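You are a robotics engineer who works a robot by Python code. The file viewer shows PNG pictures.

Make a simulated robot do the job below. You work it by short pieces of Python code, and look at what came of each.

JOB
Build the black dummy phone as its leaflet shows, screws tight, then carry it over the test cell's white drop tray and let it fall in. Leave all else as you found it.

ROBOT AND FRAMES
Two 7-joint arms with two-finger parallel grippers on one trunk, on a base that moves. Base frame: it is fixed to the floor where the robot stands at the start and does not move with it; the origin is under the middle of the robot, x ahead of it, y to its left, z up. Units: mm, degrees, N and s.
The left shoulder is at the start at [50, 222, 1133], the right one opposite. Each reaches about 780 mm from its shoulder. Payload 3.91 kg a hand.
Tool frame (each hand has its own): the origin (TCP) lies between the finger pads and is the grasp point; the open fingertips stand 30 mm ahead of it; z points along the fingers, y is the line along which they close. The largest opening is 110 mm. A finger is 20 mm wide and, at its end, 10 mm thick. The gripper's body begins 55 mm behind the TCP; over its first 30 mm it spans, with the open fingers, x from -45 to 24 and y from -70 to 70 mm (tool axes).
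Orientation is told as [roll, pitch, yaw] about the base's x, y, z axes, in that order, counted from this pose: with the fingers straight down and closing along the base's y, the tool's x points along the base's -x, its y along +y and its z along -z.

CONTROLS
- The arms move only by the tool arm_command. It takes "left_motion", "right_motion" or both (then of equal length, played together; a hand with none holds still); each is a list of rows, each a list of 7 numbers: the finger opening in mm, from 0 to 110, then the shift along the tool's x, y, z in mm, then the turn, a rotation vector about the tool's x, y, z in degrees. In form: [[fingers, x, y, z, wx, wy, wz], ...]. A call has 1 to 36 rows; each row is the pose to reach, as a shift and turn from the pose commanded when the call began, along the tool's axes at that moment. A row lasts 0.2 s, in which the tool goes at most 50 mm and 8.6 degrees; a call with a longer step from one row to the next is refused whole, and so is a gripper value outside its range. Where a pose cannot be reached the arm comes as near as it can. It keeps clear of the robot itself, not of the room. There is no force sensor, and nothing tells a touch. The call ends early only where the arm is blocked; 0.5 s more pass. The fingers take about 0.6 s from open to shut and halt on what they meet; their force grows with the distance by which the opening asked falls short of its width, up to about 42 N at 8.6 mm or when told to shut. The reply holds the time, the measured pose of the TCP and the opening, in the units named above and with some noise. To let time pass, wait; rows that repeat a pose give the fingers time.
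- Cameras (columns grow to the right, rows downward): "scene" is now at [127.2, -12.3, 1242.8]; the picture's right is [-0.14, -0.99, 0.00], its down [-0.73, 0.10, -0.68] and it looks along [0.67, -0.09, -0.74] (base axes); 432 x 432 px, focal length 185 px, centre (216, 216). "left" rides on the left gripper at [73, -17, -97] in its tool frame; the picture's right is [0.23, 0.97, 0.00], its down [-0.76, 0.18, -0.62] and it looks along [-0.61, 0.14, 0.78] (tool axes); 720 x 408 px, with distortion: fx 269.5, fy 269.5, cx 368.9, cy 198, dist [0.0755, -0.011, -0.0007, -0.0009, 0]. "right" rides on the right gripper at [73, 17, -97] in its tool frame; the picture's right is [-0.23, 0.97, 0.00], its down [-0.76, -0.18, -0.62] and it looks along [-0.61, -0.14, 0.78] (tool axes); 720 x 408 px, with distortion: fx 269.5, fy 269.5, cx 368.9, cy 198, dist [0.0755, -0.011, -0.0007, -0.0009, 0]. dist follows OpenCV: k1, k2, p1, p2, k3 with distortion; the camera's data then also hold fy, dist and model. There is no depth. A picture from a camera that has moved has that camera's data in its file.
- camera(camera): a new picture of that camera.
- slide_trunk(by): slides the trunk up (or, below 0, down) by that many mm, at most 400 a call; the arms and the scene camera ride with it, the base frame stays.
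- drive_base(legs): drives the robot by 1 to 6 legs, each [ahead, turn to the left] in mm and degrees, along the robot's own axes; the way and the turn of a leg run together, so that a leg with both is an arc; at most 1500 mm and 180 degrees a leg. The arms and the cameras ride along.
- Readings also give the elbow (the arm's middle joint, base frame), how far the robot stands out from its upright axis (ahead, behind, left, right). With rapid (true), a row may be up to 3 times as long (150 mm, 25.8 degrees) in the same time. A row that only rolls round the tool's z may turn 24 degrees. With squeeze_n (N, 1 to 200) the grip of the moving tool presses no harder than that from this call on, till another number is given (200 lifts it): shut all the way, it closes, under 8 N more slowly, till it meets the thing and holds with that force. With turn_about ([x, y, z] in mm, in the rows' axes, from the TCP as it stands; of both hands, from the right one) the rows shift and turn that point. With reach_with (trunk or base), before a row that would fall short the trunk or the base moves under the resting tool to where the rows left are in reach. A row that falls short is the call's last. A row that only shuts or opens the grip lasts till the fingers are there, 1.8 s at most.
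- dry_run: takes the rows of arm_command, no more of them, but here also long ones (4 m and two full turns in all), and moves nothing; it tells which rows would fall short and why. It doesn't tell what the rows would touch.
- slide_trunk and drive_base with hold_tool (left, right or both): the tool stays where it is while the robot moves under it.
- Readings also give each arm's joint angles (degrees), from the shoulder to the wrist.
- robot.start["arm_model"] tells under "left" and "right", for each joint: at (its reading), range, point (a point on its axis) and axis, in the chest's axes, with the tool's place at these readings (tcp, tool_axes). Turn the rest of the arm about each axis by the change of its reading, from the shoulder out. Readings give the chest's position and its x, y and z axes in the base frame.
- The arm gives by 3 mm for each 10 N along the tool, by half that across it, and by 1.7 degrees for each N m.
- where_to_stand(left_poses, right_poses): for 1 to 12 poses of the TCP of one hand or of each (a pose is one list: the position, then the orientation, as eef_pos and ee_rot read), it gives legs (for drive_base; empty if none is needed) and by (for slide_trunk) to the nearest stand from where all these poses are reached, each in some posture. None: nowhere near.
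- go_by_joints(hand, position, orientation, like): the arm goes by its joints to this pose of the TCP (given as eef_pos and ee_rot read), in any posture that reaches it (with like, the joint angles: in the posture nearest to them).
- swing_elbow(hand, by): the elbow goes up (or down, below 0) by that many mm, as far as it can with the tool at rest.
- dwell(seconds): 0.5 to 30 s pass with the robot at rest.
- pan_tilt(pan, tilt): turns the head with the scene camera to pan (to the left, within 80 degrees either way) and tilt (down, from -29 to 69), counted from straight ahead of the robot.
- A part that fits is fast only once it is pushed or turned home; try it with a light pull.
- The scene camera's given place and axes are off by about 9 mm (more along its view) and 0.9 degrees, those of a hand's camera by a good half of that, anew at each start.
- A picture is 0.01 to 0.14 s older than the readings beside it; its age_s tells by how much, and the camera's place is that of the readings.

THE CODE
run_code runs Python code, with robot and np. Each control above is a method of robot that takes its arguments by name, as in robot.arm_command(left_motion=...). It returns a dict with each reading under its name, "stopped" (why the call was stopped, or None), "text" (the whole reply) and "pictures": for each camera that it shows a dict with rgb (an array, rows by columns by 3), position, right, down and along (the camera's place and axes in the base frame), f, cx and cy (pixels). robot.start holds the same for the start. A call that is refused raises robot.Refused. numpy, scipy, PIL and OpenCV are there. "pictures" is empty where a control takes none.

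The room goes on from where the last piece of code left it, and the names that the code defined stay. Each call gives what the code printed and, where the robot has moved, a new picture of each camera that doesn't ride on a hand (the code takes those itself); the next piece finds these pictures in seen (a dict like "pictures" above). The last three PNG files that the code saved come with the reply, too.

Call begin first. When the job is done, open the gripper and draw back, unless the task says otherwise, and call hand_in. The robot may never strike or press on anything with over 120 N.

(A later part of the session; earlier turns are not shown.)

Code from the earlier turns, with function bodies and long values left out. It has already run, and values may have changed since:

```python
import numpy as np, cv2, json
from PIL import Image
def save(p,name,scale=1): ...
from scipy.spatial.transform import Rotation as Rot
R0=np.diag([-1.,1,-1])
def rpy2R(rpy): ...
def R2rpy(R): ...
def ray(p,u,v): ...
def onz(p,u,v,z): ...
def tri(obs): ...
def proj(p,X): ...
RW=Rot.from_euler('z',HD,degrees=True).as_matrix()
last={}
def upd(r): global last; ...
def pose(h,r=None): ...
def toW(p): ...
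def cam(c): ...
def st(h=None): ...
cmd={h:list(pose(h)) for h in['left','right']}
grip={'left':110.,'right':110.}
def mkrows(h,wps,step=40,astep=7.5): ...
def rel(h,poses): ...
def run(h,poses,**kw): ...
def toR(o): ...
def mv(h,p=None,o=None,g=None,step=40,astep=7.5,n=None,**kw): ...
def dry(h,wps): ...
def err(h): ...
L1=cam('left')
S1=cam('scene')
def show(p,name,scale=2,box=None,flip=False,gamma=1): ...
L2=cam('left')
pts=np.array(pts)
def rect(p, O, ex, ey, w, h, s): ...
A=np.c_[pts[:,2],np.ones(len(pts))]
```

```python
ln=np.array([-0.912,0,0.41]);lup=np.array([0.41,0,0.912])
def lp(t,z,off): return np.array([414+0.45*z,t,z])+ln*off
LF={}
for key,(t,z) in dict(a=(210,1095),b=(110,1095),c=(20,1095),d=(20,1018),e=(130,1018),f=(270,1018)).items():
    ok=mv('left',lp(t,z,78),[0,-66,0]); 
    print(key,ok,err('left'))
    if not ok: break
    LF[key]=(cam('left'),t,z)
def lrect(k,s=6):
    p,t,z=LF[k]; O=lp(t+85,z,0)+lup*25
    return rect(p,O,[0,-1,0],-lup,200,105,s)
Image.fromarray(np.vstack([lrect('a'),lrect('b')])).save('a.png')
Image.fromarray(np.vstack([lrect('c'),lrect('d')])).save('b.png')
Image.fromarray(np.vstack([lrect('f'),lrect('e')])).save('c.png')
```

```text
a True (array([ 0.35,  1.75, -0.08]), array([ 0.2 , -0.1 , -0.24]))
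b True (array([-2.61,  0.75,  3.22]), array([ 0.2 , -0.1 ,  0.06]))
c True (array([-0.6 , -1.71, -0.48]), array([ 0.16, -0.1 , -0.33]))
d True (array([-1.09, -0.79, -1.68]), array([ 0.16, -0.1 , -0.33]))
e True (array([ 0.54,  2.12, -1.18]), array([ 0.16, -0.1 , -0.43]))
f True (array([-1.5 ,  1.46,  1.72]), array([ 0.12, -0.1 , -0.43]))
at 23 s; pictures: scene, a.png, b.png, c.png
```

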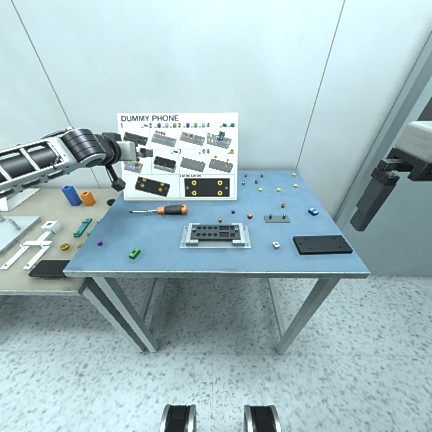

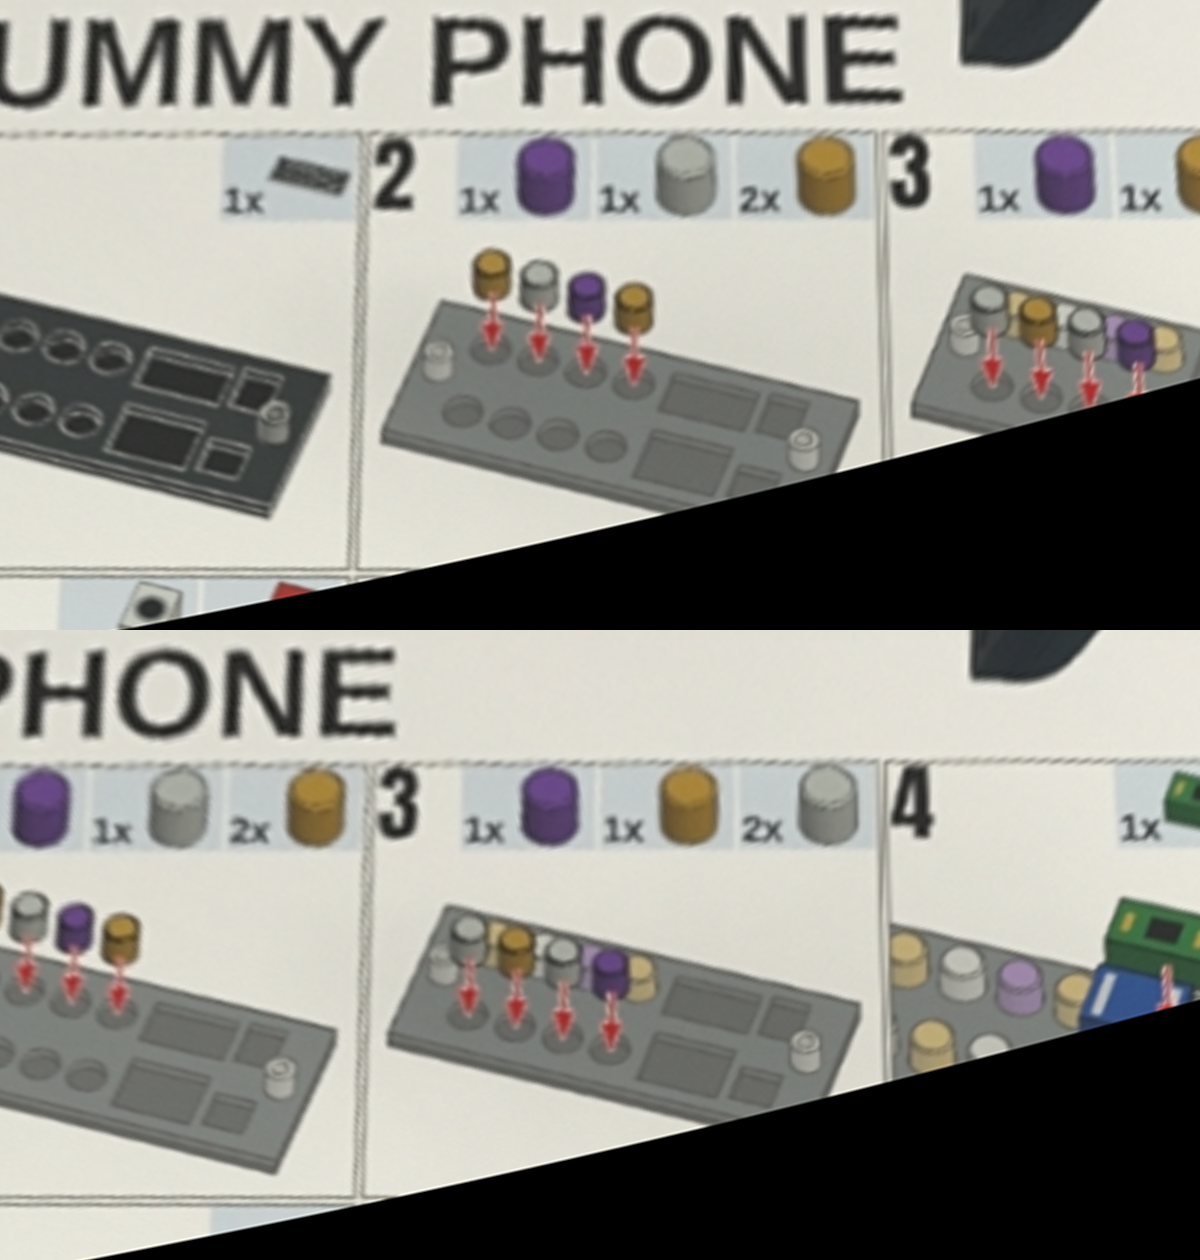

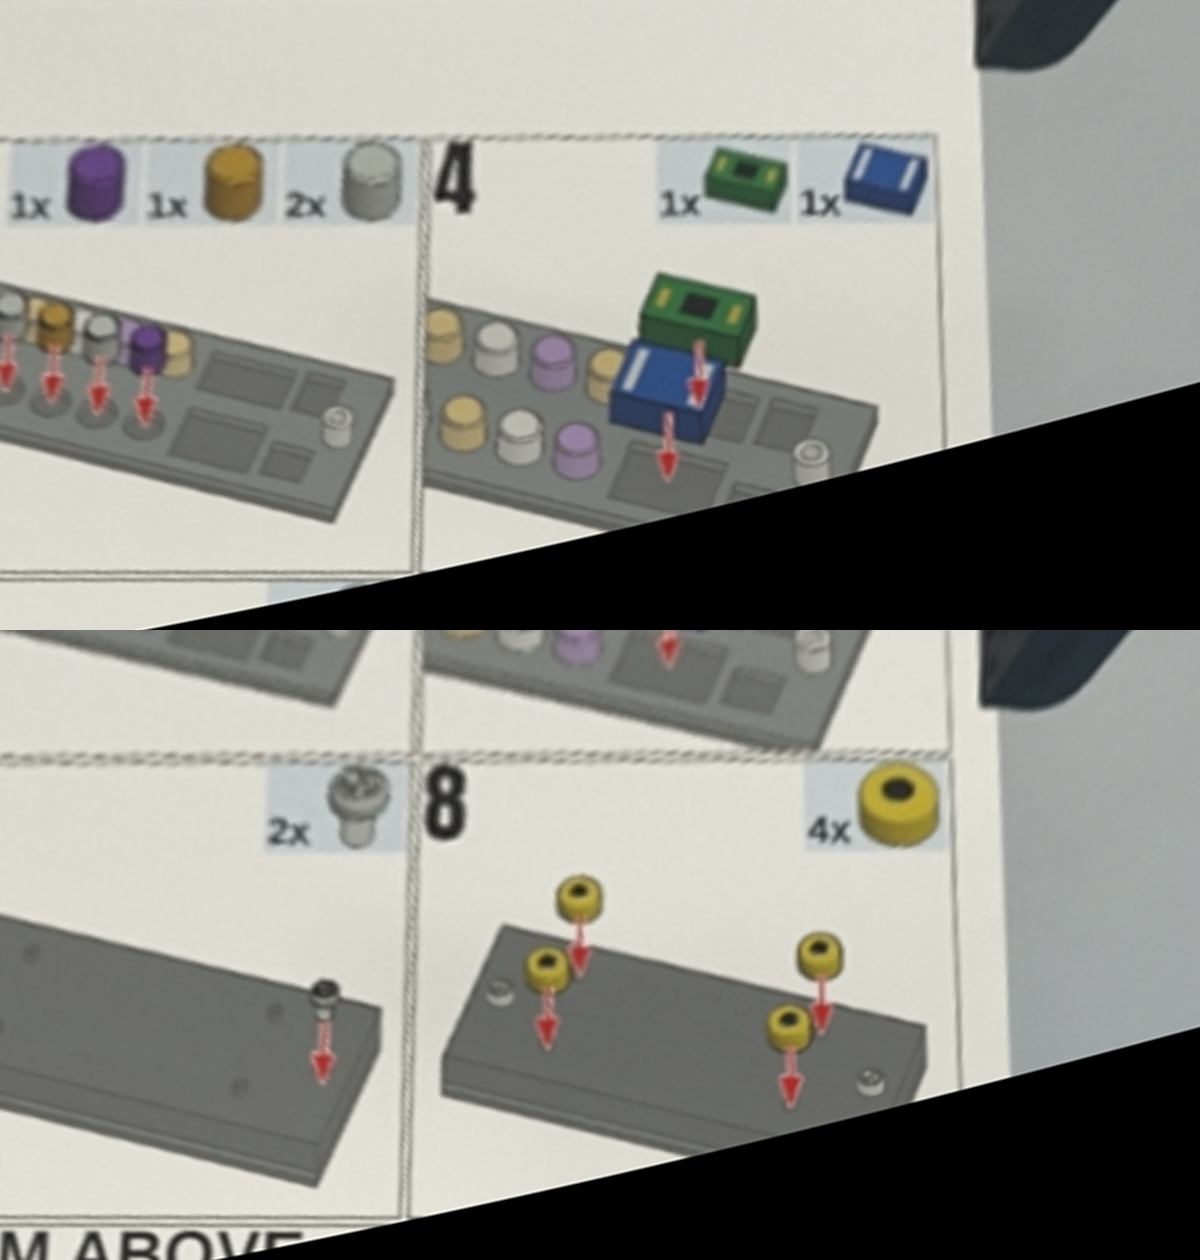

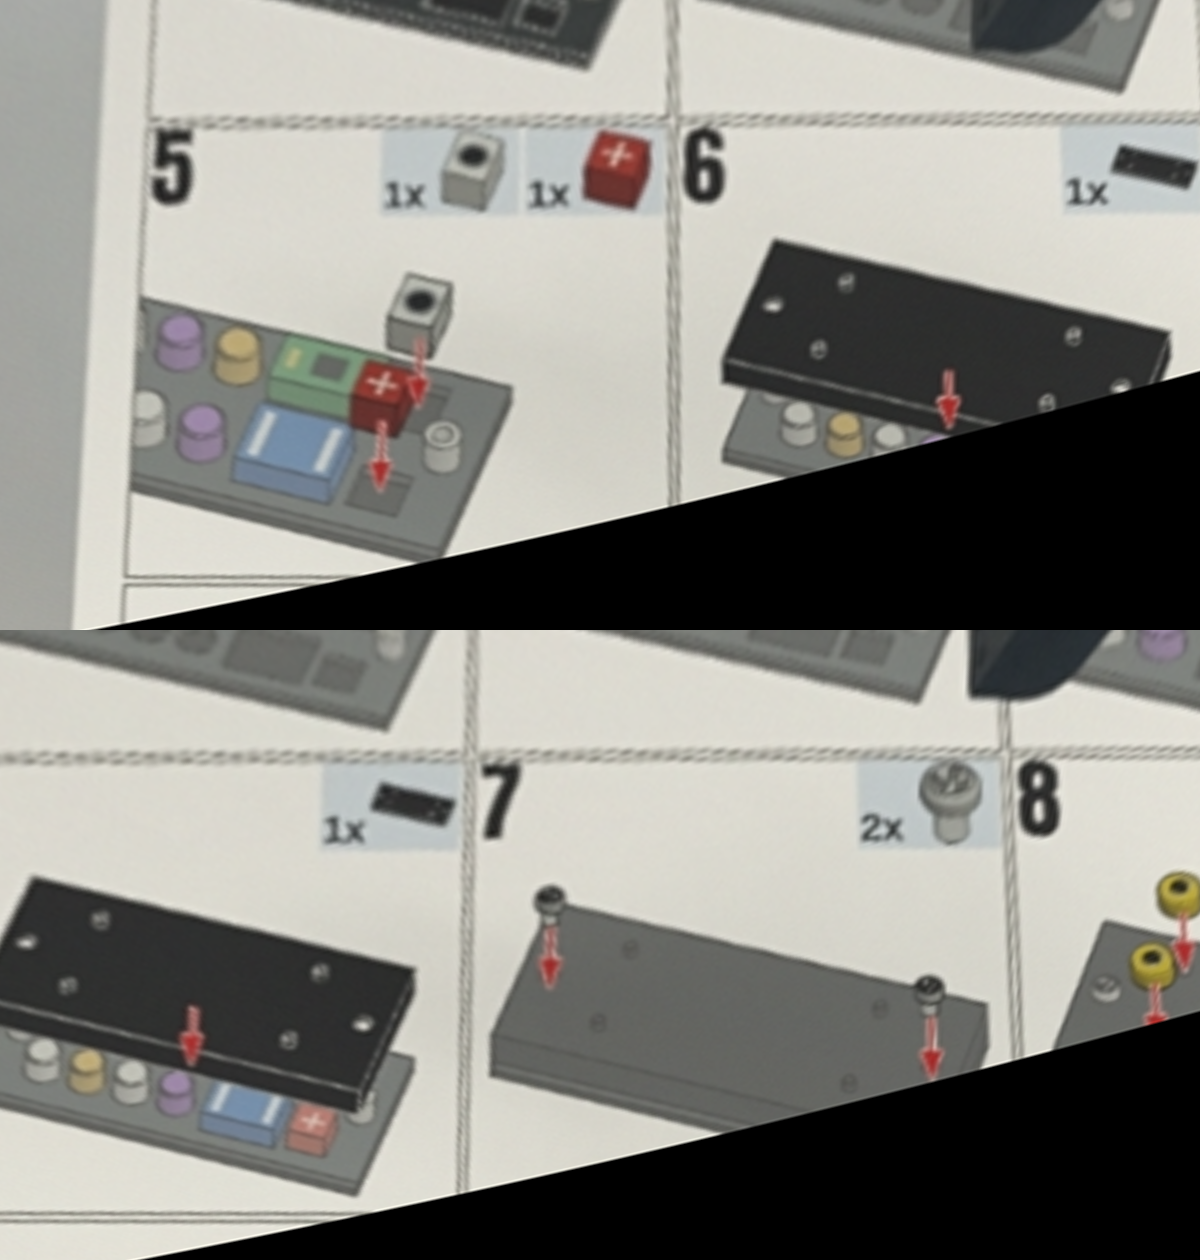

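```python
upd(robot.dwell(seconds=1));print(err('left'))
mv('left',lp(130,985,135),[0,-55,0]);print(err('left'));upd(robot.dwell(seconds=0.5));print(err('left'));upd(robot.dwell(seconds=1));print(err('left'))
L3=cam('left')
im=rect(L3,lp(345,1030,0),[0,-1,0],-lup,430,185,3.5);Image.fromarray(im).save('a.png')
mv('left',[600,230,1050],[0,0,0]);st('left')
L4=cam('left');show(L4,'b.png',2,flip=True);
```

```text
(array([-1.43,  1.27,  2.12]), array([ 0.16, -0.1 , -0.33]))
(array([ 0.44, -2.57,  2.65]), array([ 0.23,  0.1 , -0.07]))
(array([ 0.77, -2.01,  2.95]), array([ 0.17, -0.  , -0.25]))
(array([-0.37, -0.73,  3.15]), array([ 0.17,  0.1 , -0.25]))
left W [ 599.34  229.29 1049.3 ] rpy [-0.1  0.1 -0.3] open 110.0 q [95.9, 46.5, -78.6, 93.4, 95.4, -105.3, 47.9] elb [ 399.81  424.67 1162.4 ]
t 29.1 stopped None
at 29 s; pictures: scene, a.png, b.png
```

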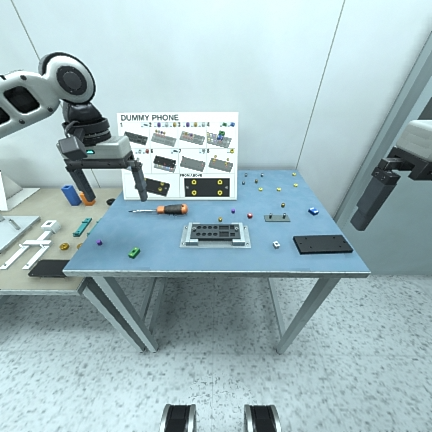

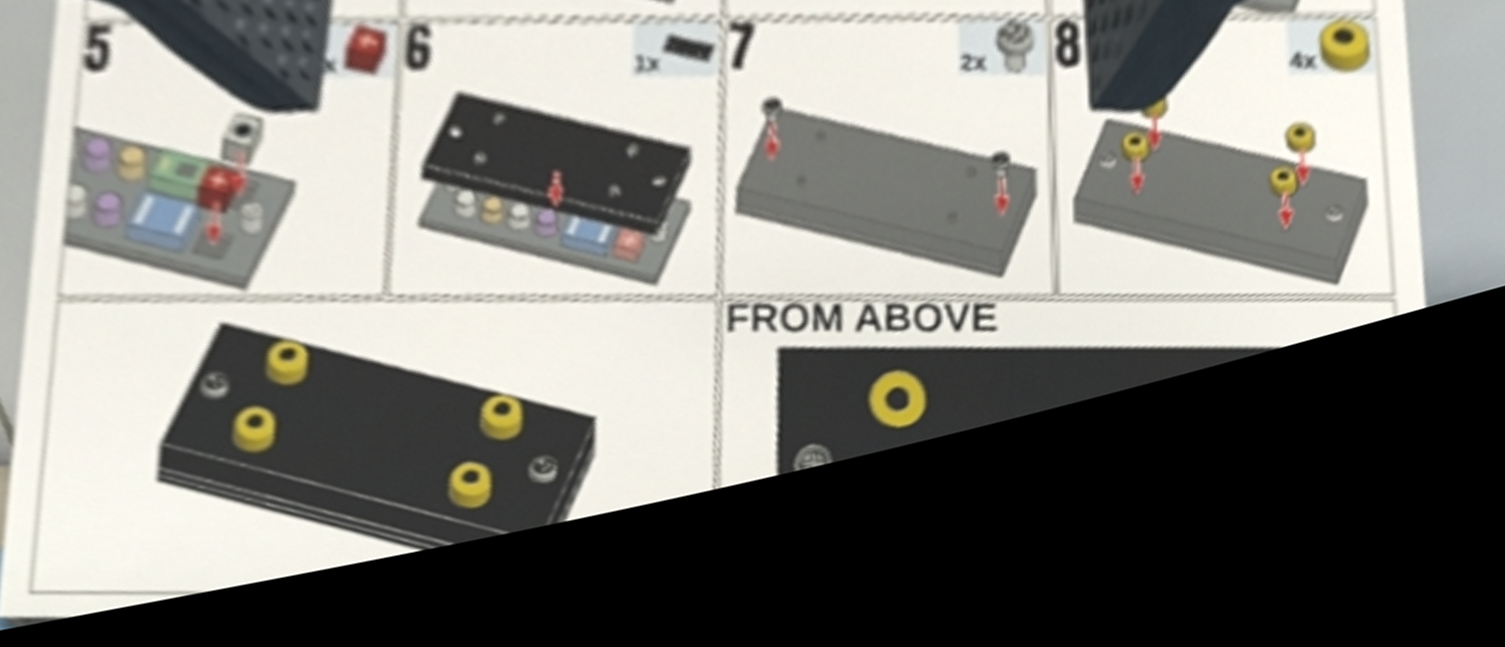

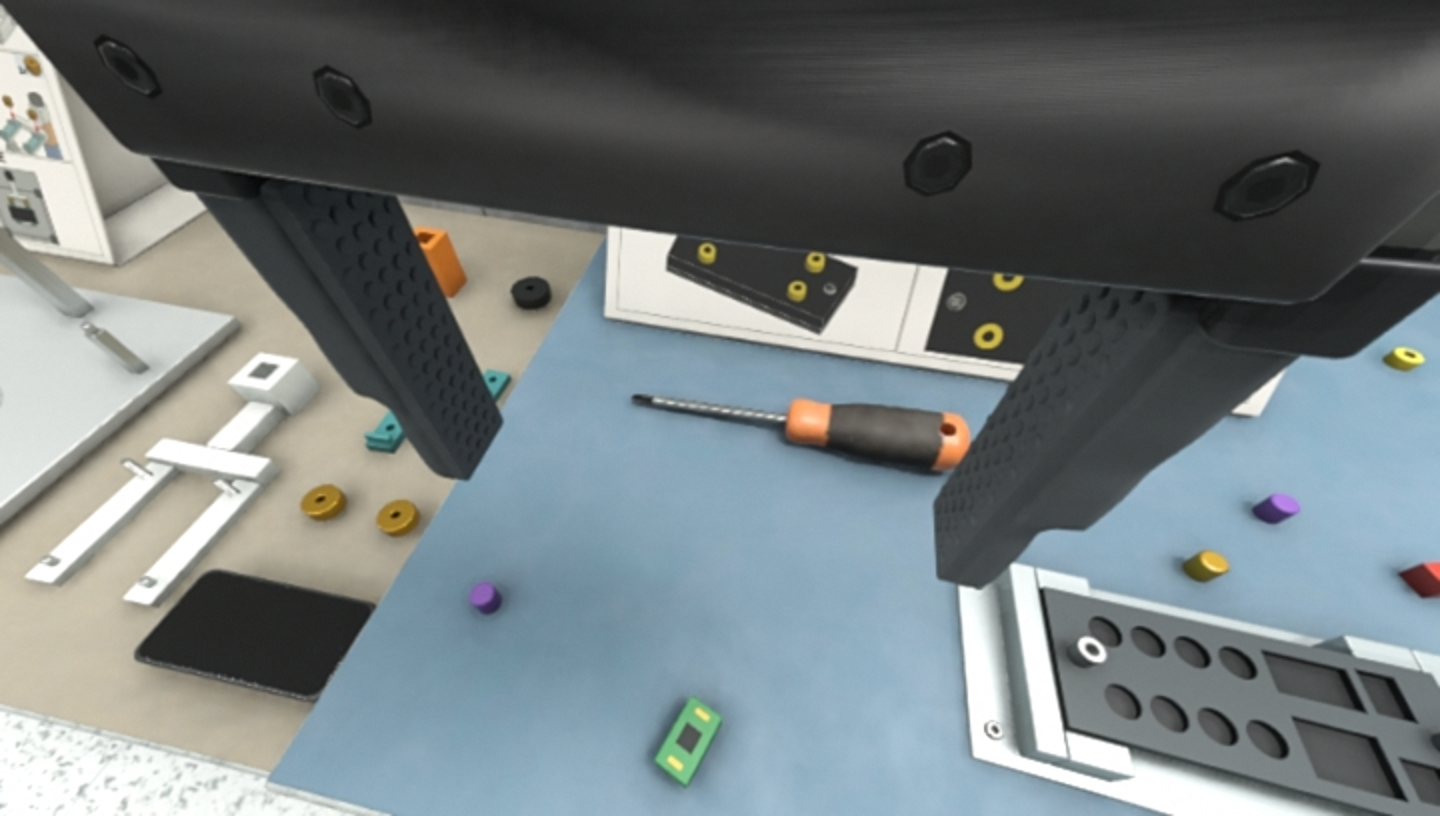

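```python
mv('left',[520,300,1080],[0,0,0])
VR=[]
def shot(h,p,o,wait=0.0,store=None):
    ok=mv(h,p,o)
    if wait: upd(robot.dwell(seconds=wait))
    c=cam(h); c['pose']=pose(h); c['q']=last[h+'_joint angles']
    print(ok,'err',*err(h))
    if store is not None: store.append(c)
    return c
for p,o in [([600,-250,1030],[0,0,0]),([720,-230,1020],[0,-15,0]),([640,-10,990],[0,0,0])]:
    print(dry('right',[(p,o)]))
    shot('right',p,o,0.5,VR)
st('right')
for i,nm in enumerate('abc'): show(VR[i],nm+'.png',2,flip=True)
```

```text
every row is in reach
True err [ 1.38  0.2  -0.2 ] [0.1 0.  0. ]
every row is in reach
True err [0.62 0.68 2.  ] [-0.   0.  -0.1]
right hand would fall short: row 1, 2, 3, 4 (row 1: joint 1, 2 at its end (1 is at the shoulder); short by 58.0 mm and 4.0 degrees; another posture of the arm reaches the last pose; with reach_with the robot looks for a place from which the rows are in reach)
True err [  79.61 -220.02   30.6 ] [ -0.01 -15.    -0.1 ]
right W [ 719.61 -230.02 1020.6 ] rpy [ -0.  -15.   -0.1] open 110.0 q [-65.7, 147.1, 61.2, 73.1, -74.8, 70.0, -144.6] elb [ 418.64 -366.36 1232.6 ]
t 34.6 stopped None
at 35 s; pictures: scene, a.png, b.png, c.png
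```

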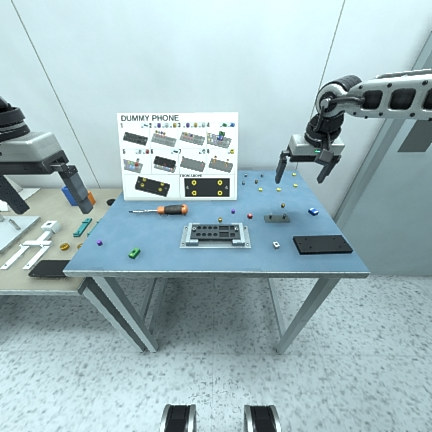

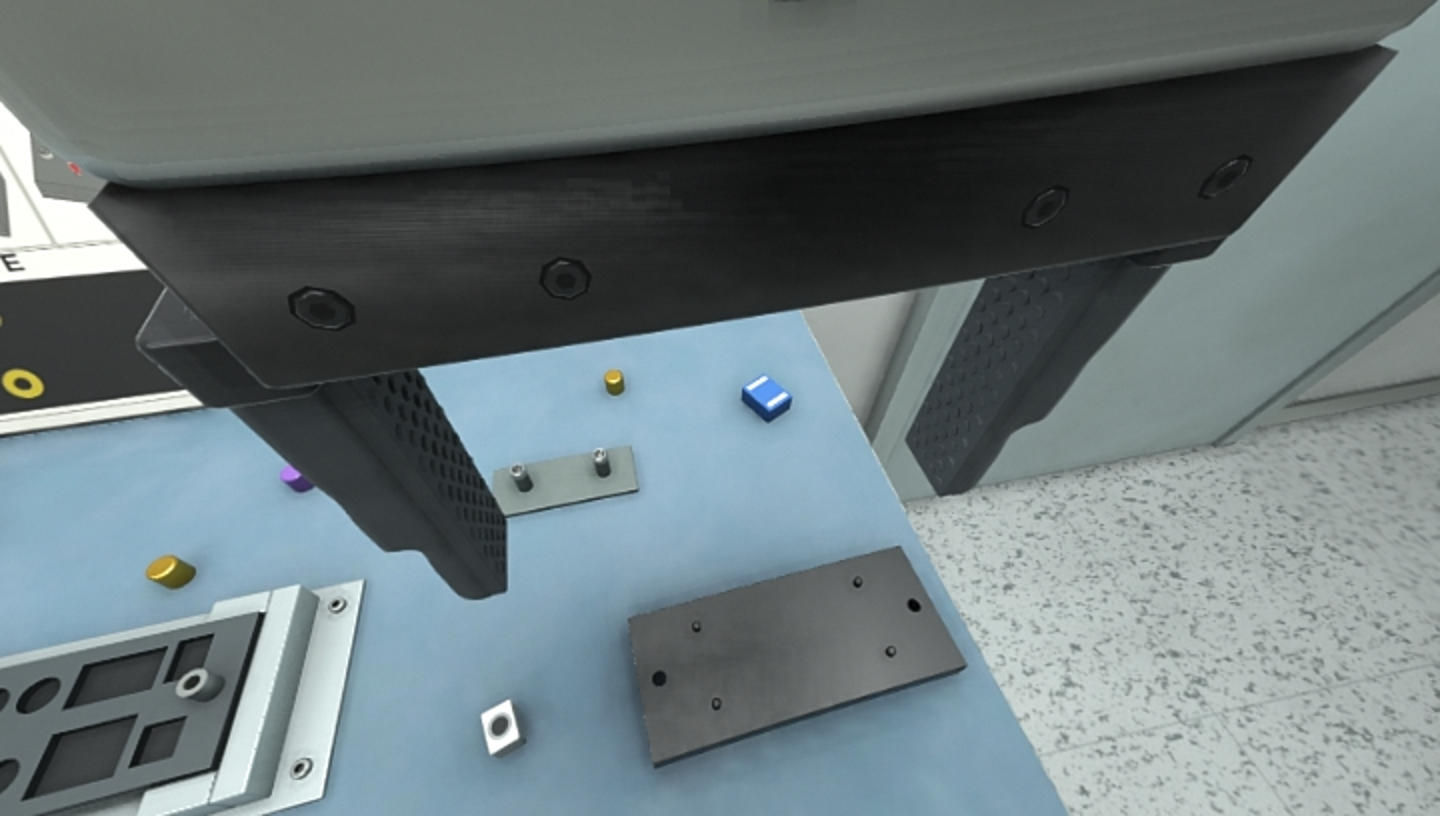

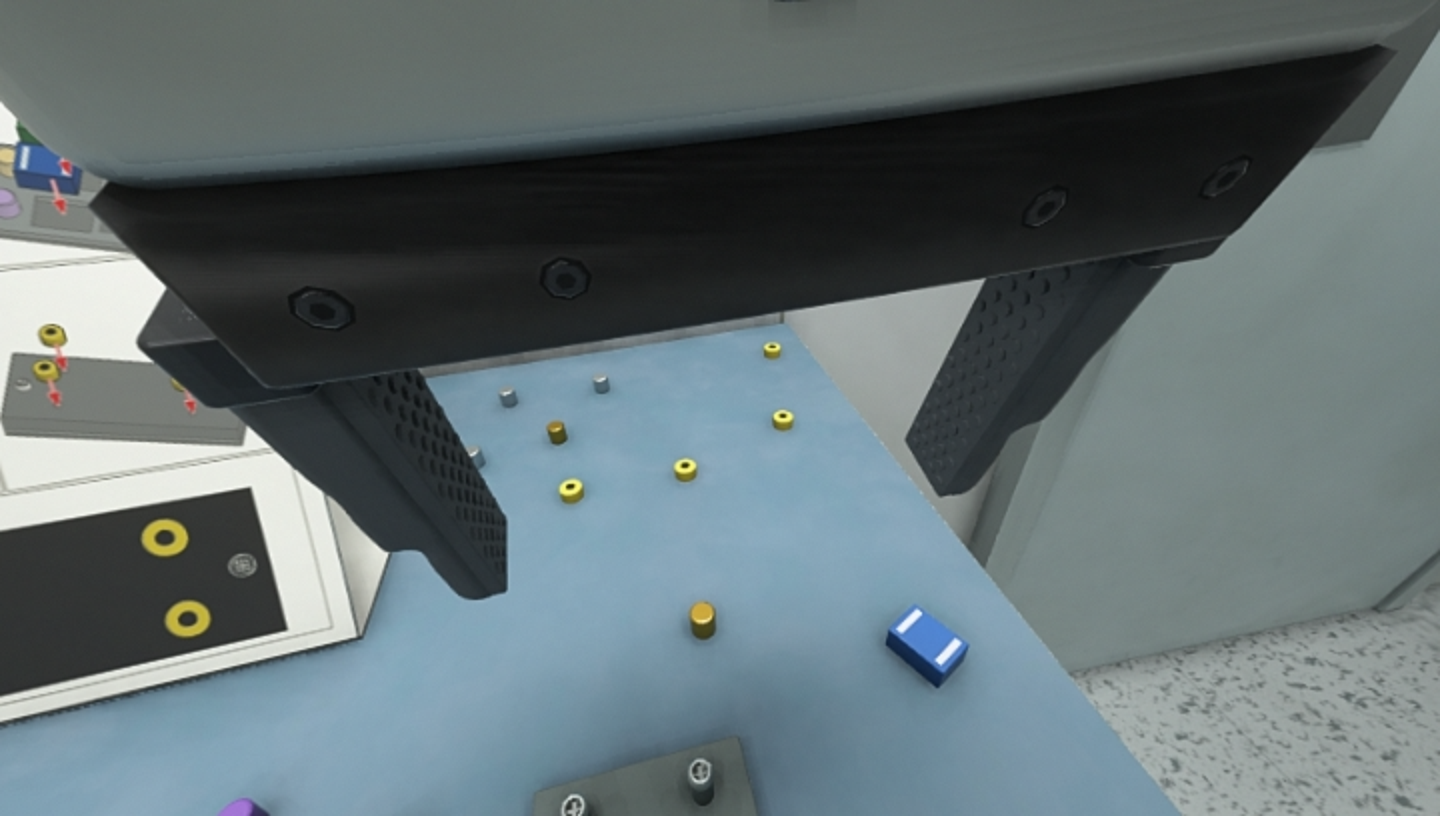

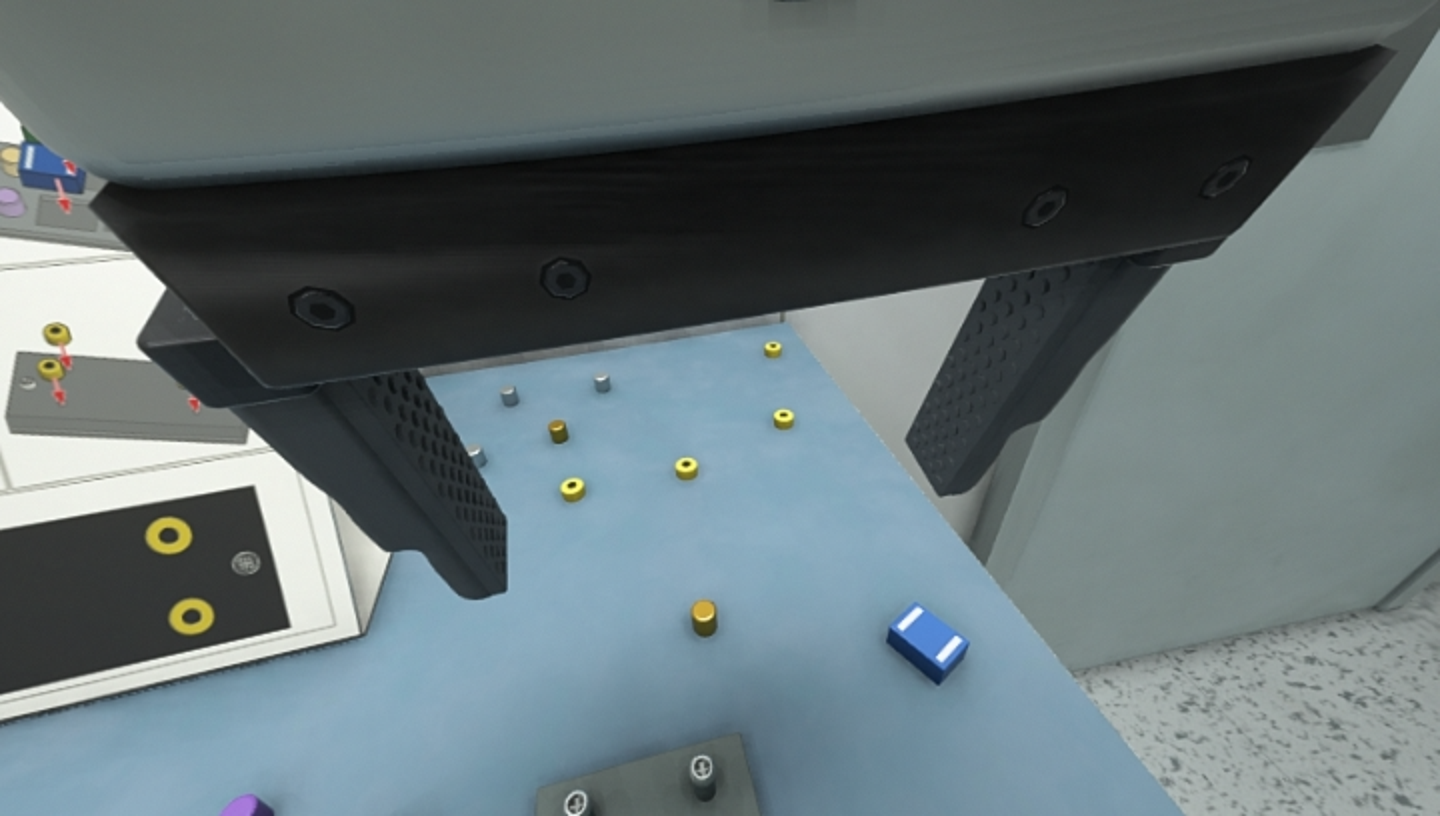

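```python
print(last['text'][:900]); print([k for k in last.keys()])
AM=robot.start['arm_model']
def fk(h,q):
    m=AM[h];T=np.eye(4)
    for i in range(7):
        Ri=Rot.from_rotvec(np.radians(q[i]-m['at'][i])*np.array(m['axis'][i])/np.linalg.norm(m['axis'][i])).as_matrix()
        Ti=np.eye(4);Ti[:3,:3]=Ri;Ti[:3,3]=np.array(m['point'][i])-Ri@np.array(m['point'][i]);T=T@Ti
        if i==2: elb=T[:3,:3]@np.array(m['point'][3])+T[:3,3]
    return T[:3,:3]@np.array(m['tcp'])+T[:3,3],T[:3,:3]@np.array(m['tool_axes']).T,elb
def chest(r=None):
    r=r or last
    return RW.T@np.array(r['chest position']),RW.T@np.array(r['chest axes']).T
def fkW(h,q,ch=None):
    c,Rc=ch or chest();p,R,e=fk(h,q);return c+Rc@p,Rc@R,c+Rc@e
for h in['left','right']:
    p,R,e=fkW(h,last[h+'_joint angles']);print(h,p,pose(h)[0],R2rpy(R),e)
from scipy.optimize import least_squares
def ik(h,p,R,q0,ch=None,w=0.02):
    rg=np.array(AM[h]['range'])
    def f(q):
        pp,RR,e=fkW(h,q,ch)
        return np.r_[pp-p,3*Rot.from_matrix(RR@R.T).as_rotvec(degrees=True),w*(q-q0)]
    s=least_squares(f,np.clip(q0,rg[:,0]+1,rg[:,1]-1),bounds=(rg[:,0],rg[:,1]))
    return s.x,np.linalg.norm(s.fun[:6])
q0=np.array([90,30,75,90,-85,-100,-60.])
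for p in [[640,0,930],[600,-280,930],[450,-330,1100]]:
  for q0 in [np.array([90,30,75,90,-85,-100,-60.]),np.array([90,30,75,90,85,100,120.])]:
    q,e=ik('right',np.array(p),R0,q0);print(p,q,e,fkW('right',q)[2])
cmd['right']=list(pose('right'))
```

```text
clock: 34.6
left_eef_pos: [593.1, 95.6, 1079.9]
left_ee_rot: [-0.1, -0.1, -21.1]
left_opening: 110.0
left_joint angles: [100.7, 65.5, -76.8, 109.3, 102.5, -110.0, 46.4]
left_elbow: [474.0, 336.4, 1168.6]
right_eef_pos: [590.2, -471.6, 1020.6]
right_ee_rot: [0.0, -15.0, -21.0]
right_opening: 110.0
right_joint angles: [-65.7, 147.1, 61.2, 73.1, -74.8, 70.0, -144.6]
right_elbow: [260.4, -491.6, 1232.6]
trunk travel left (down, up): [-379.0, 103.0]
robot x, y, heading: [124.2, -44.2, -20.7]
stands out: [617.0, 293.0, 551.0, 443.0]
chest position: [124.1, -48.6, 1136.7]
chest axes: [[0.9334, -0.3589, 0.0], [0.3589, 0.9334, 0.0], [0.0, 0.0, 1.0]]
head pan, tilt: [0.0, 40.0]
['stopped', 'text', 'clock', 'left_eef_pos', 'left_ee_rot', 'left_opening', 'left_joint angles', 'left_elbow', 'right_eef_pos', 'right_ee_rot', 'right_opening', 'right_joint angles', 'right_elbow', 'trunk travel left (down, up)', 'robot x, y, heading', 'stands out', 'chest position', 'chest axes', 'head pan, tilt', 'pictures']
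left [ 520.84  300.79 1079.77] [ 519.97  300.89 1079.9 ] [-0.07  0.11 -0.29] [ 322.14  483.38 1167.4 ]
right [ 721.47 -228.95 1021.14] [ 719.61 -230.02 1020.6 ] [  0.01 -14.99  -0.01] [ 422.83 -370.99 1234.7 ]
[640, 0, 930] [  88.37  -23.    147.      2.   -142.27  -99.72   22.12] 57.005401942459635 [ 460.65 -117.75 1111.94]
[640, 0, 930] [ 97.48 -23.   147.    25.55  50.75  90.61 172.  ] 92.49085006715636 [ 461.06 -117.75 1156.25]
[600, -280, 930] [ 124.29  -23.    143.77   96.05 -124.57  -53.99  -46.18] 0.034586642758595076 [ 422.31 -118.52 1280.26]
[600, -280, 930] [124.29 -23.   143.78  96.06  55.43  53.97 133.83] 0.032916171370694046 [ 422.3  -118.52 1280.28]
[450, -330, 1100] [ 100.63  -23.     69.76  114.27 -110.62 -115.    -96.56] 48.89939801728873 [ 458.21 -125.03 1195.39]
[450, -330, 1100] [100.61 -23.    69.74 114.28  69.4  115.    83.44] 48.88891699339668 [ 458.24 -125.03 1195.27]
at 35 s; pictures: none, as the robot has not moved
```

```python
rng=np.random.default_rng(0)
def postures(h,p,R,N=40,ch=None):
    rg=np.array(AM[h]['range']);out=[]
    for i in range(N):
        q0=rng.uniform(rg[:,0],rg[:,1]);q,e=ik(h,np.array(p,float),R,q0,ch,w=0.002)
        if e<0.5:
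            out.append((np.min(np.r_[q-rg[:,0],rg[:,1]-q]),q,fkW(h,q,ch)[2]))
    out.sort(key=lambda x:-x[0]);return out
for p in [[640,0,930],[600,-280,930]]:
    for m,q,e in postures('right',p,R0,50)[:12]: print(p,round(m),q.round(),e.round())
```

```text
[640, 0, 930] 30 [  94.    7. -100.   67.   97.  -83.   60.] [ 480. -238. 1153.]
[640, 0, 930] 29 [  94.    6. -101.   67.  -82.   82. -120.] [ 480. -238. 1156.]
[640, 0, 930] 29 [  95.    6. -101.   67.  -82.   82. -120.] [ 480. -237. 1157.]
[640, 0, 930] 29 [  96.    6. -103.   67.  -80.   81. -120.] [ 480. -236. 1162.]
[640, 0, 930] 29 [  96.    6. -104.   67.  -79.   80. -120.] [ 479. -236. 1165.]
[640, 0, 930] 29 [  97.    6. -106.   67.  103.  -79.   59.] [ 479. -234. 1169.]
[640, 0, 930] 29 [ 90.   7. -94.  67.  92. -86.  60.] [ 481. -240. 1138.]
[640, 0, 930] 25 [ 87.   7. -88.  67.  86. -90.  60.] [ 480. -240. 1120.]
[640, 0, 930] 25 [ 106.    2. -122.   67.  119.  -70.   56.] [ 472. -216. 1211.]
[640, 0, 930] 20 [  82.    6.  -80.   67. -101.   95. -120.] [ 478. -238. 1097.]
[640, 0, 930] 11 [  74.    4.  -66.   67.   66. -104.   57.] [ 471. -226. 1060.]
[640, 0, 930] 9 [ 115.   -5. -138.   67.  139.  -61.   48.] [ 457. -183. 1247.]
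[600, -280, 930] 33 [ 104.   53. -112.   96.  -83.   78. -139.] [ 373. -450. 1176.]
[600, -280, 930] 32 [  97.   54. -102.   96.  -87.   83. -139.] [ 372. -454. 1154.]
[600, -280, 930] 32 [ 106.   52. -115.   96.   99.  -77.   41.] [ 374. -448. 1183.]
[600, -280, 930] 28 [  90.   55.  -94.   96.  -90.   87. -139.] [ 371. -455. 1137.]
[600, -280, 930] 23 [ 81.  54. -81.  96.  85. -92.  41.] [ 370. -454. 1110.]
[600, -280, 930] 7 [-54. 140.  33.  96. 117. -59.  34.] [ 382. -408. 1260.]
[600, -280, 930] 7 [ 122.   44. -140.   96.  112.  -63.   37.] [ 380. -420. 1243.]
[600, -280, 930] 0 [126. -21. 147.  96.  52.  52. 136.] [ 421. -128. 1288.]
[600, -280, 930] 0 [ -49.  147.   23.   96.  -52.   52. -151.] [ 387. -380. 1288.]
[600, -280, 930] 0 [ 126.  -21.  147.   96. -128.  -52.  -44.] [ 421. -129. 1289.]
[600, -280, 930] 0 [ -49.  147.   23.   96.  -52.   52. -151.] [ 387. -380. 1288.]
[600, -280, 930] 0 [ 126.   40. -147.   96.  -62.   59. -146.] [ 383. -407. 1261.]
at 35 s; pictures: none, as the robot has not moved
```

```python
def run(h,poses,**kw):
    i=0
    while i<len(poses):
        ch=[]
        for q in poses[i:i+36]:
            if ch and np.degrees(np.linalg.norm(Rot.from_matrix(cmd[h][1].T@q[1]).as_rotvec()))>170: break
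            ch.append(q)
        r=upd(robot.arm_command(**{h+'_motion':rel(h,ch)},**kw))
        grip[h]=ch[-1][2]
        extra=[l for l in r['text'].split('\n') if not any(l.startswith(k) for k in r.keys())]
        if extra: print('NOTE',extra)
        p,R=pose(h)
        if r['stopped'] or np.linalg.norm(p-ch[-1][0])>12 or np.degrees(np.linalg.norm(Rot.from_matrix(R.T@ch[-1][1]).as_rotvec()))>5:
            cmd[h]=list(pose(h)); print('STOPPED/SHORT',r['stopped'],p-ch[-1][0]); return False
        cmd[h]=[ch[-1][0].copy(),ch[-1][1].copy()]; i+=len(ch)
    return True
def gbj(h,p,o,like=None):
    R=toR(o);kw={} if like is None else dict(like=[float(x) for x in like])
    r=upd(robot.go_by_joints(hand=h,position=[float(x) for x in RW@np.array(p,float)],orientation=[float(x) for x in R2rpy(RW@R)],**kw))
    cmd[h]=[np.array(p,float),R];print(r['stopped'],err(h))
print(dry('right',[([470,-380,1120],[0,0,0])]))
if mv('right',[470,-380,1120],[0,0,0]):
    st('right')
    q,e=ik('right',np.array([470,-400,1090.]),R0,np.array([105,80,-105,120,97,-90,30.]));print(q,e)
    try: gbj('right',[470,-400,1090],[0,0,0],q)
    except robot.Refused as ex: print(ex)
st('right')
```

```text
every row is in reach
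right W [ 466.53 -377.4  1121.7 ] rpy [-0.1 -0.4 -0. ] open 110.0 q [-28.3, 103.2, 55.7, 110.7, -68.9, 109.7, -146.7] elb [ 233.07 -511.4  1205.3 ]
t 36.7 stopped None
[ 119.81   82.77  -93.6   110.64  103.36 -112.8    30.34] 0.003675886950565736
None (array([ 0.33, -0.25, -0.4 ]), array([-0.1, -0.4,  0.3]))
right W [ 470.33 -400.25 1089.6 ] rpy [-0.1 -0.4  0.3] open 110.0 q [-59.3, 97.8, 86.0, 109.9, 103.4, -113.0, 29.9] elb [ 231.82 -511.77 1160.2 ]
t 43.2 stopped None
at 43 s; pictures: scene
```

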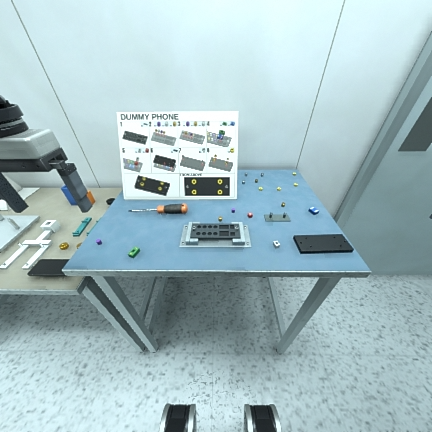

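```python
mv('right',[480,-400,1050],[0,0,0]);st('right')
q,e=ik('right',np.array([520,-340,1040.]),R0,np.array([105,70,-105,110,97,-90,35.]));print(q,e)
try: gbj('right',[520,-340,1040],[0,0,0],q)
except robot.Refused as ex: print(ex)
st('right')
```

```text
right W [ 481.74 -401.25 1051.2 ] rpy [-0.1 -0.1  0.3] open 110.0 q [-61.4, 96.6, 80.0, 111.3, 99.7, -105.9, 28.6] elb [ 228.2  -514.33 1157.2 ]
t 44.1 stopped None
[113.71  71.67 -99.73 109.85 101.36 -99.52  38.37] 0.0015950550388144098
None (array([ 0.21,  0.87, -0.1 ]), array([ 0.4, -0. , -0.1]))
right W [ 520.21 -339.13 1039.9 ] rpy [ 0.4  0.  -0.1] open 110.0 q [-67.2, 108.8, 83.3, 108.6, 102.1, -101.7, 38.2] elb [ 286.86 -498.36 1168.1 ]
t 49.8 stopped None
at 50 s; pictures: scene
```

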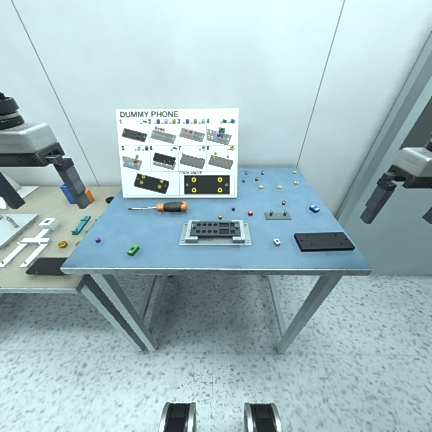

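```python
print(last['text'])
print(dry('right',[([640,-10,1000],[0,0,0])]))
print(dry('right',[([640,-300,1000],[0,0,0])]))
```

```text
clock: 49.8
left_eef_pos: [592.3, 97.3, 1079.8]
left_ee_rot: [-0.1, -0.1, -21.1]
left_opening: 110.0
left_joint angles: [105.9, 65.1, -80.9, 108.2, 104.5, -109.9, 46.1]
left_elbow: [471.0, 335.1, 1167.7]
right_eef_pos: [365.0, -502.4, 1039.9]
right_ee_rot: [0.4, 0.0, -21.0]
right_opening: 110.0
right_joint angles: [-67.2, 108.8, 83.3, 108.6, 102.1, -101.7, 38.2]
right_elbow: [90.2, -567.9, 1168.1]
trunk travel left (down, up): [-375.0, 108.0]
robot x, y, heading: [124.1, -44.1, -20.7]
stands out: [437.0, 293.0, 549.0, 561.0]
chest position: [123.6, -47.5, 1124.5]
chest axes: [[0.9334, -0.3589, 0.0002], [0.3589, 0.9334, 0.0], [-0.0002, 0.0001, 1.0]]
head pan, tilt: [0.0, 40.0]
right hand would fall short: row 4, 5, 6 (row 4: joint 1, 2 at its end (1 is at the shoulder); short by 21.0 mm and 0.0 degrees; another posture of the arm reaches the last pose; with reach_with the robot looks for a place from which the rows are in reach)
every row is in reach
at 50 s; pictures: scene
```

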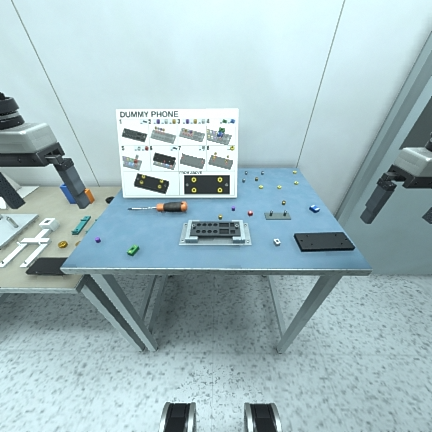

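```python
tp=np.array([540,-60,1070.])
q,e=ik('right',tp,R0,np.array([100,25,-100,95,97,-100,55.]));print(q,e)
qa=np.array(last['right_joint angles'])
for f in np.linspace(0,1,9): 
    p,R,el=fkW('right',qa+(q-qa)*f);print(p.round(),R[:,2],el.round())
try: gbj('right',tp,[0,0,0],q)
except robot.Refused as ex: print(ex)
st('right');print(last['text'][:300])
```

```text
[109.26  24.65 -88.18  97.57 108.79 -97.28  74.29] 0.00349855053655968
[ 521. -340. 1040.] [-0.  0. -1.] [ 288. -498. 1167.]
[ 496. -404. 1043.] [ 0.03  0.05 -1.  ] [ 231. -515. 1160.]
[ 477. -429. 1021.] [ 0.06  0.21 -0.98] [ 196. -521. 1120.]
[ 484. -407.  989.] [ 0.08  0.41 -0.91] [ 199. -514. 1065.]
[ 513. -341.  974.] [ 0.04  0.57 -0.82] [ 242. -496. 1021.]
[ 542. -249.  989.] [-0.06  0.63 -0.77] [ 312. -466. 1011.]
[ 552. -156. 1022.] [-0.16  0.55 -0.82] [ 385. -426. 1046.]
[ 543.  -87. 1050.] [-0.16  0.33 -0.93] [ 436. -380. 1120.]
[ 540.  -60. 1070.] [ 0. -0. -1.] [ 445. -329. 1217.]
None (array([-0.44,  0.68,  0.1 ]), array([ 0.1,  0.2, -0. ]))
right W [ 539.56  -59.32 1070.1 ] rpy [0.1 0.2 0. ] open 110.0 q [106.5, 24.4, -84.9, 97.2, 106.9, -99.6, 74.8] elb [ 449.94 -328.07 1205.4 ]
t 55.7 stopped None
clock: 55.7
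left_eef_pos: [592.4, 97.2, 1079.6]
left_ee_rot: [-0.1, -0.1, -21.1]
left_opening: 110.0
left_joint angles: [106.5, 65.2, -81.6, 108.2, 104.7, -109.7, 46.0]
left_elbow: [470.7, 337.7, 1167.5]
right_eef_pos: [482.9, -247.9, 1070.1]
right_ee_rot: [0.1, 0.2, -20.9]
right_opening: 110.0
righ
at 56 s; pictures: scene
```

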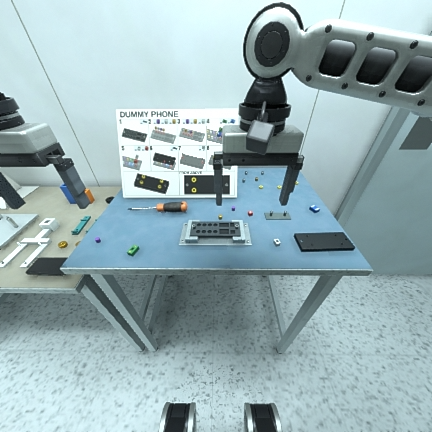

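```python
CR=[]
c=shot('right',[640,0,960],[0,0,0],0.5,CR)
for i in range(6):
    upd(robot.dwell(seconds=0.5));c2=cam('right');print(pose('right')[0],R2rpy(pose('right')[1]),c2['position'],last['right_joint angles'],last['chest position'])
    a=cv2.cvtColor(c['rgb'],cv2.COLOR_RGB2GRAY)[20:140,260:450].astype(np.float32);b=cv2.cvtColor(c2['rgb'],cv2.COLOR_RGB2GRAY)[20:140,260:450].astype(np.float32)
    print('   shift',cv2.phaseCorrelate(a,b))
show(c,'a.png',2,flip=True);
```

```text
True err [ 1.63 -2.57  2.2 ] [ 0.1 -0.1  0. ]
[641.67  -2.67 962.3 ] [ 0.1 -0.1  0. ] [ 567.78   15.36 1059.1 ] [94.7, 7.3, -92.6, 67.2, 95.0, -89.9, 59.8] [123.6, -47.5, 1125.9]
   shift ((0.10813374538760456, -0.10450188989079123), 1.0028343468904495)
[641.67  -2.67 962.3 ] [ 0.1 -0.1  0. ] [ 567.78   15.36 1059.1 ] [94.7, 7.3, -92.6, 67.2, 95.0, -89.9, 59.8] [123.6, -47.5, 1125.9]
   shift ((0.1430403707311001, -0.09808053007549944), 1.005034054319064)
[641.67  -2.67 962.3 ] [ 0.1 -0.1  0. ] [ 567.78   15.36 1059.1 ] [94.7, 7.3, -92.6, 67.2, 95.0, -89.9, 59.8] [123.6, -47.5, 1125.9]
   shift ((0.10372508747452969, 0.009164013635924562), 1.0100095589955649)
[641.63  -2.57 962.3 ] [ 0.1 -0.1  0. ] [ 567.78   15.36 1059.1 ] [94.7, 7.3, -92.6, 67.2, 95.0, -89.9, 59.8] [123.6, -47.5, 1125.9]
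   shift ((0.10529899398053999, 0.011184632690081742), 1.0109902656740613)
[641.63  -2.57 962.3 ] [ 0.1 -0.1  0. ] [ 567.78   15.36 1059.1 ] [94.7, 7.3, -92.6, 67.2, 95.0, -89.9, 59.8] [123.6, -47.5, 1125.9]
   shift ((0.08562382831158288, 0.019962527761137494), 1.0081775333111485)
[641.63  -2.57 962.3 ] [ 0.1 -0.1  0. ] [ 567.78   15.36 1059.1 ] [94.7, 7.3, -92.6, 67.2, 95.0, -89.9, 59.8] [123.6, -47.5, 1125.9]
   shift ((0.11059326127680436, 0.00281021859439079), 1.008904063825806)
at 61 s; pictures: scene, a.png
```

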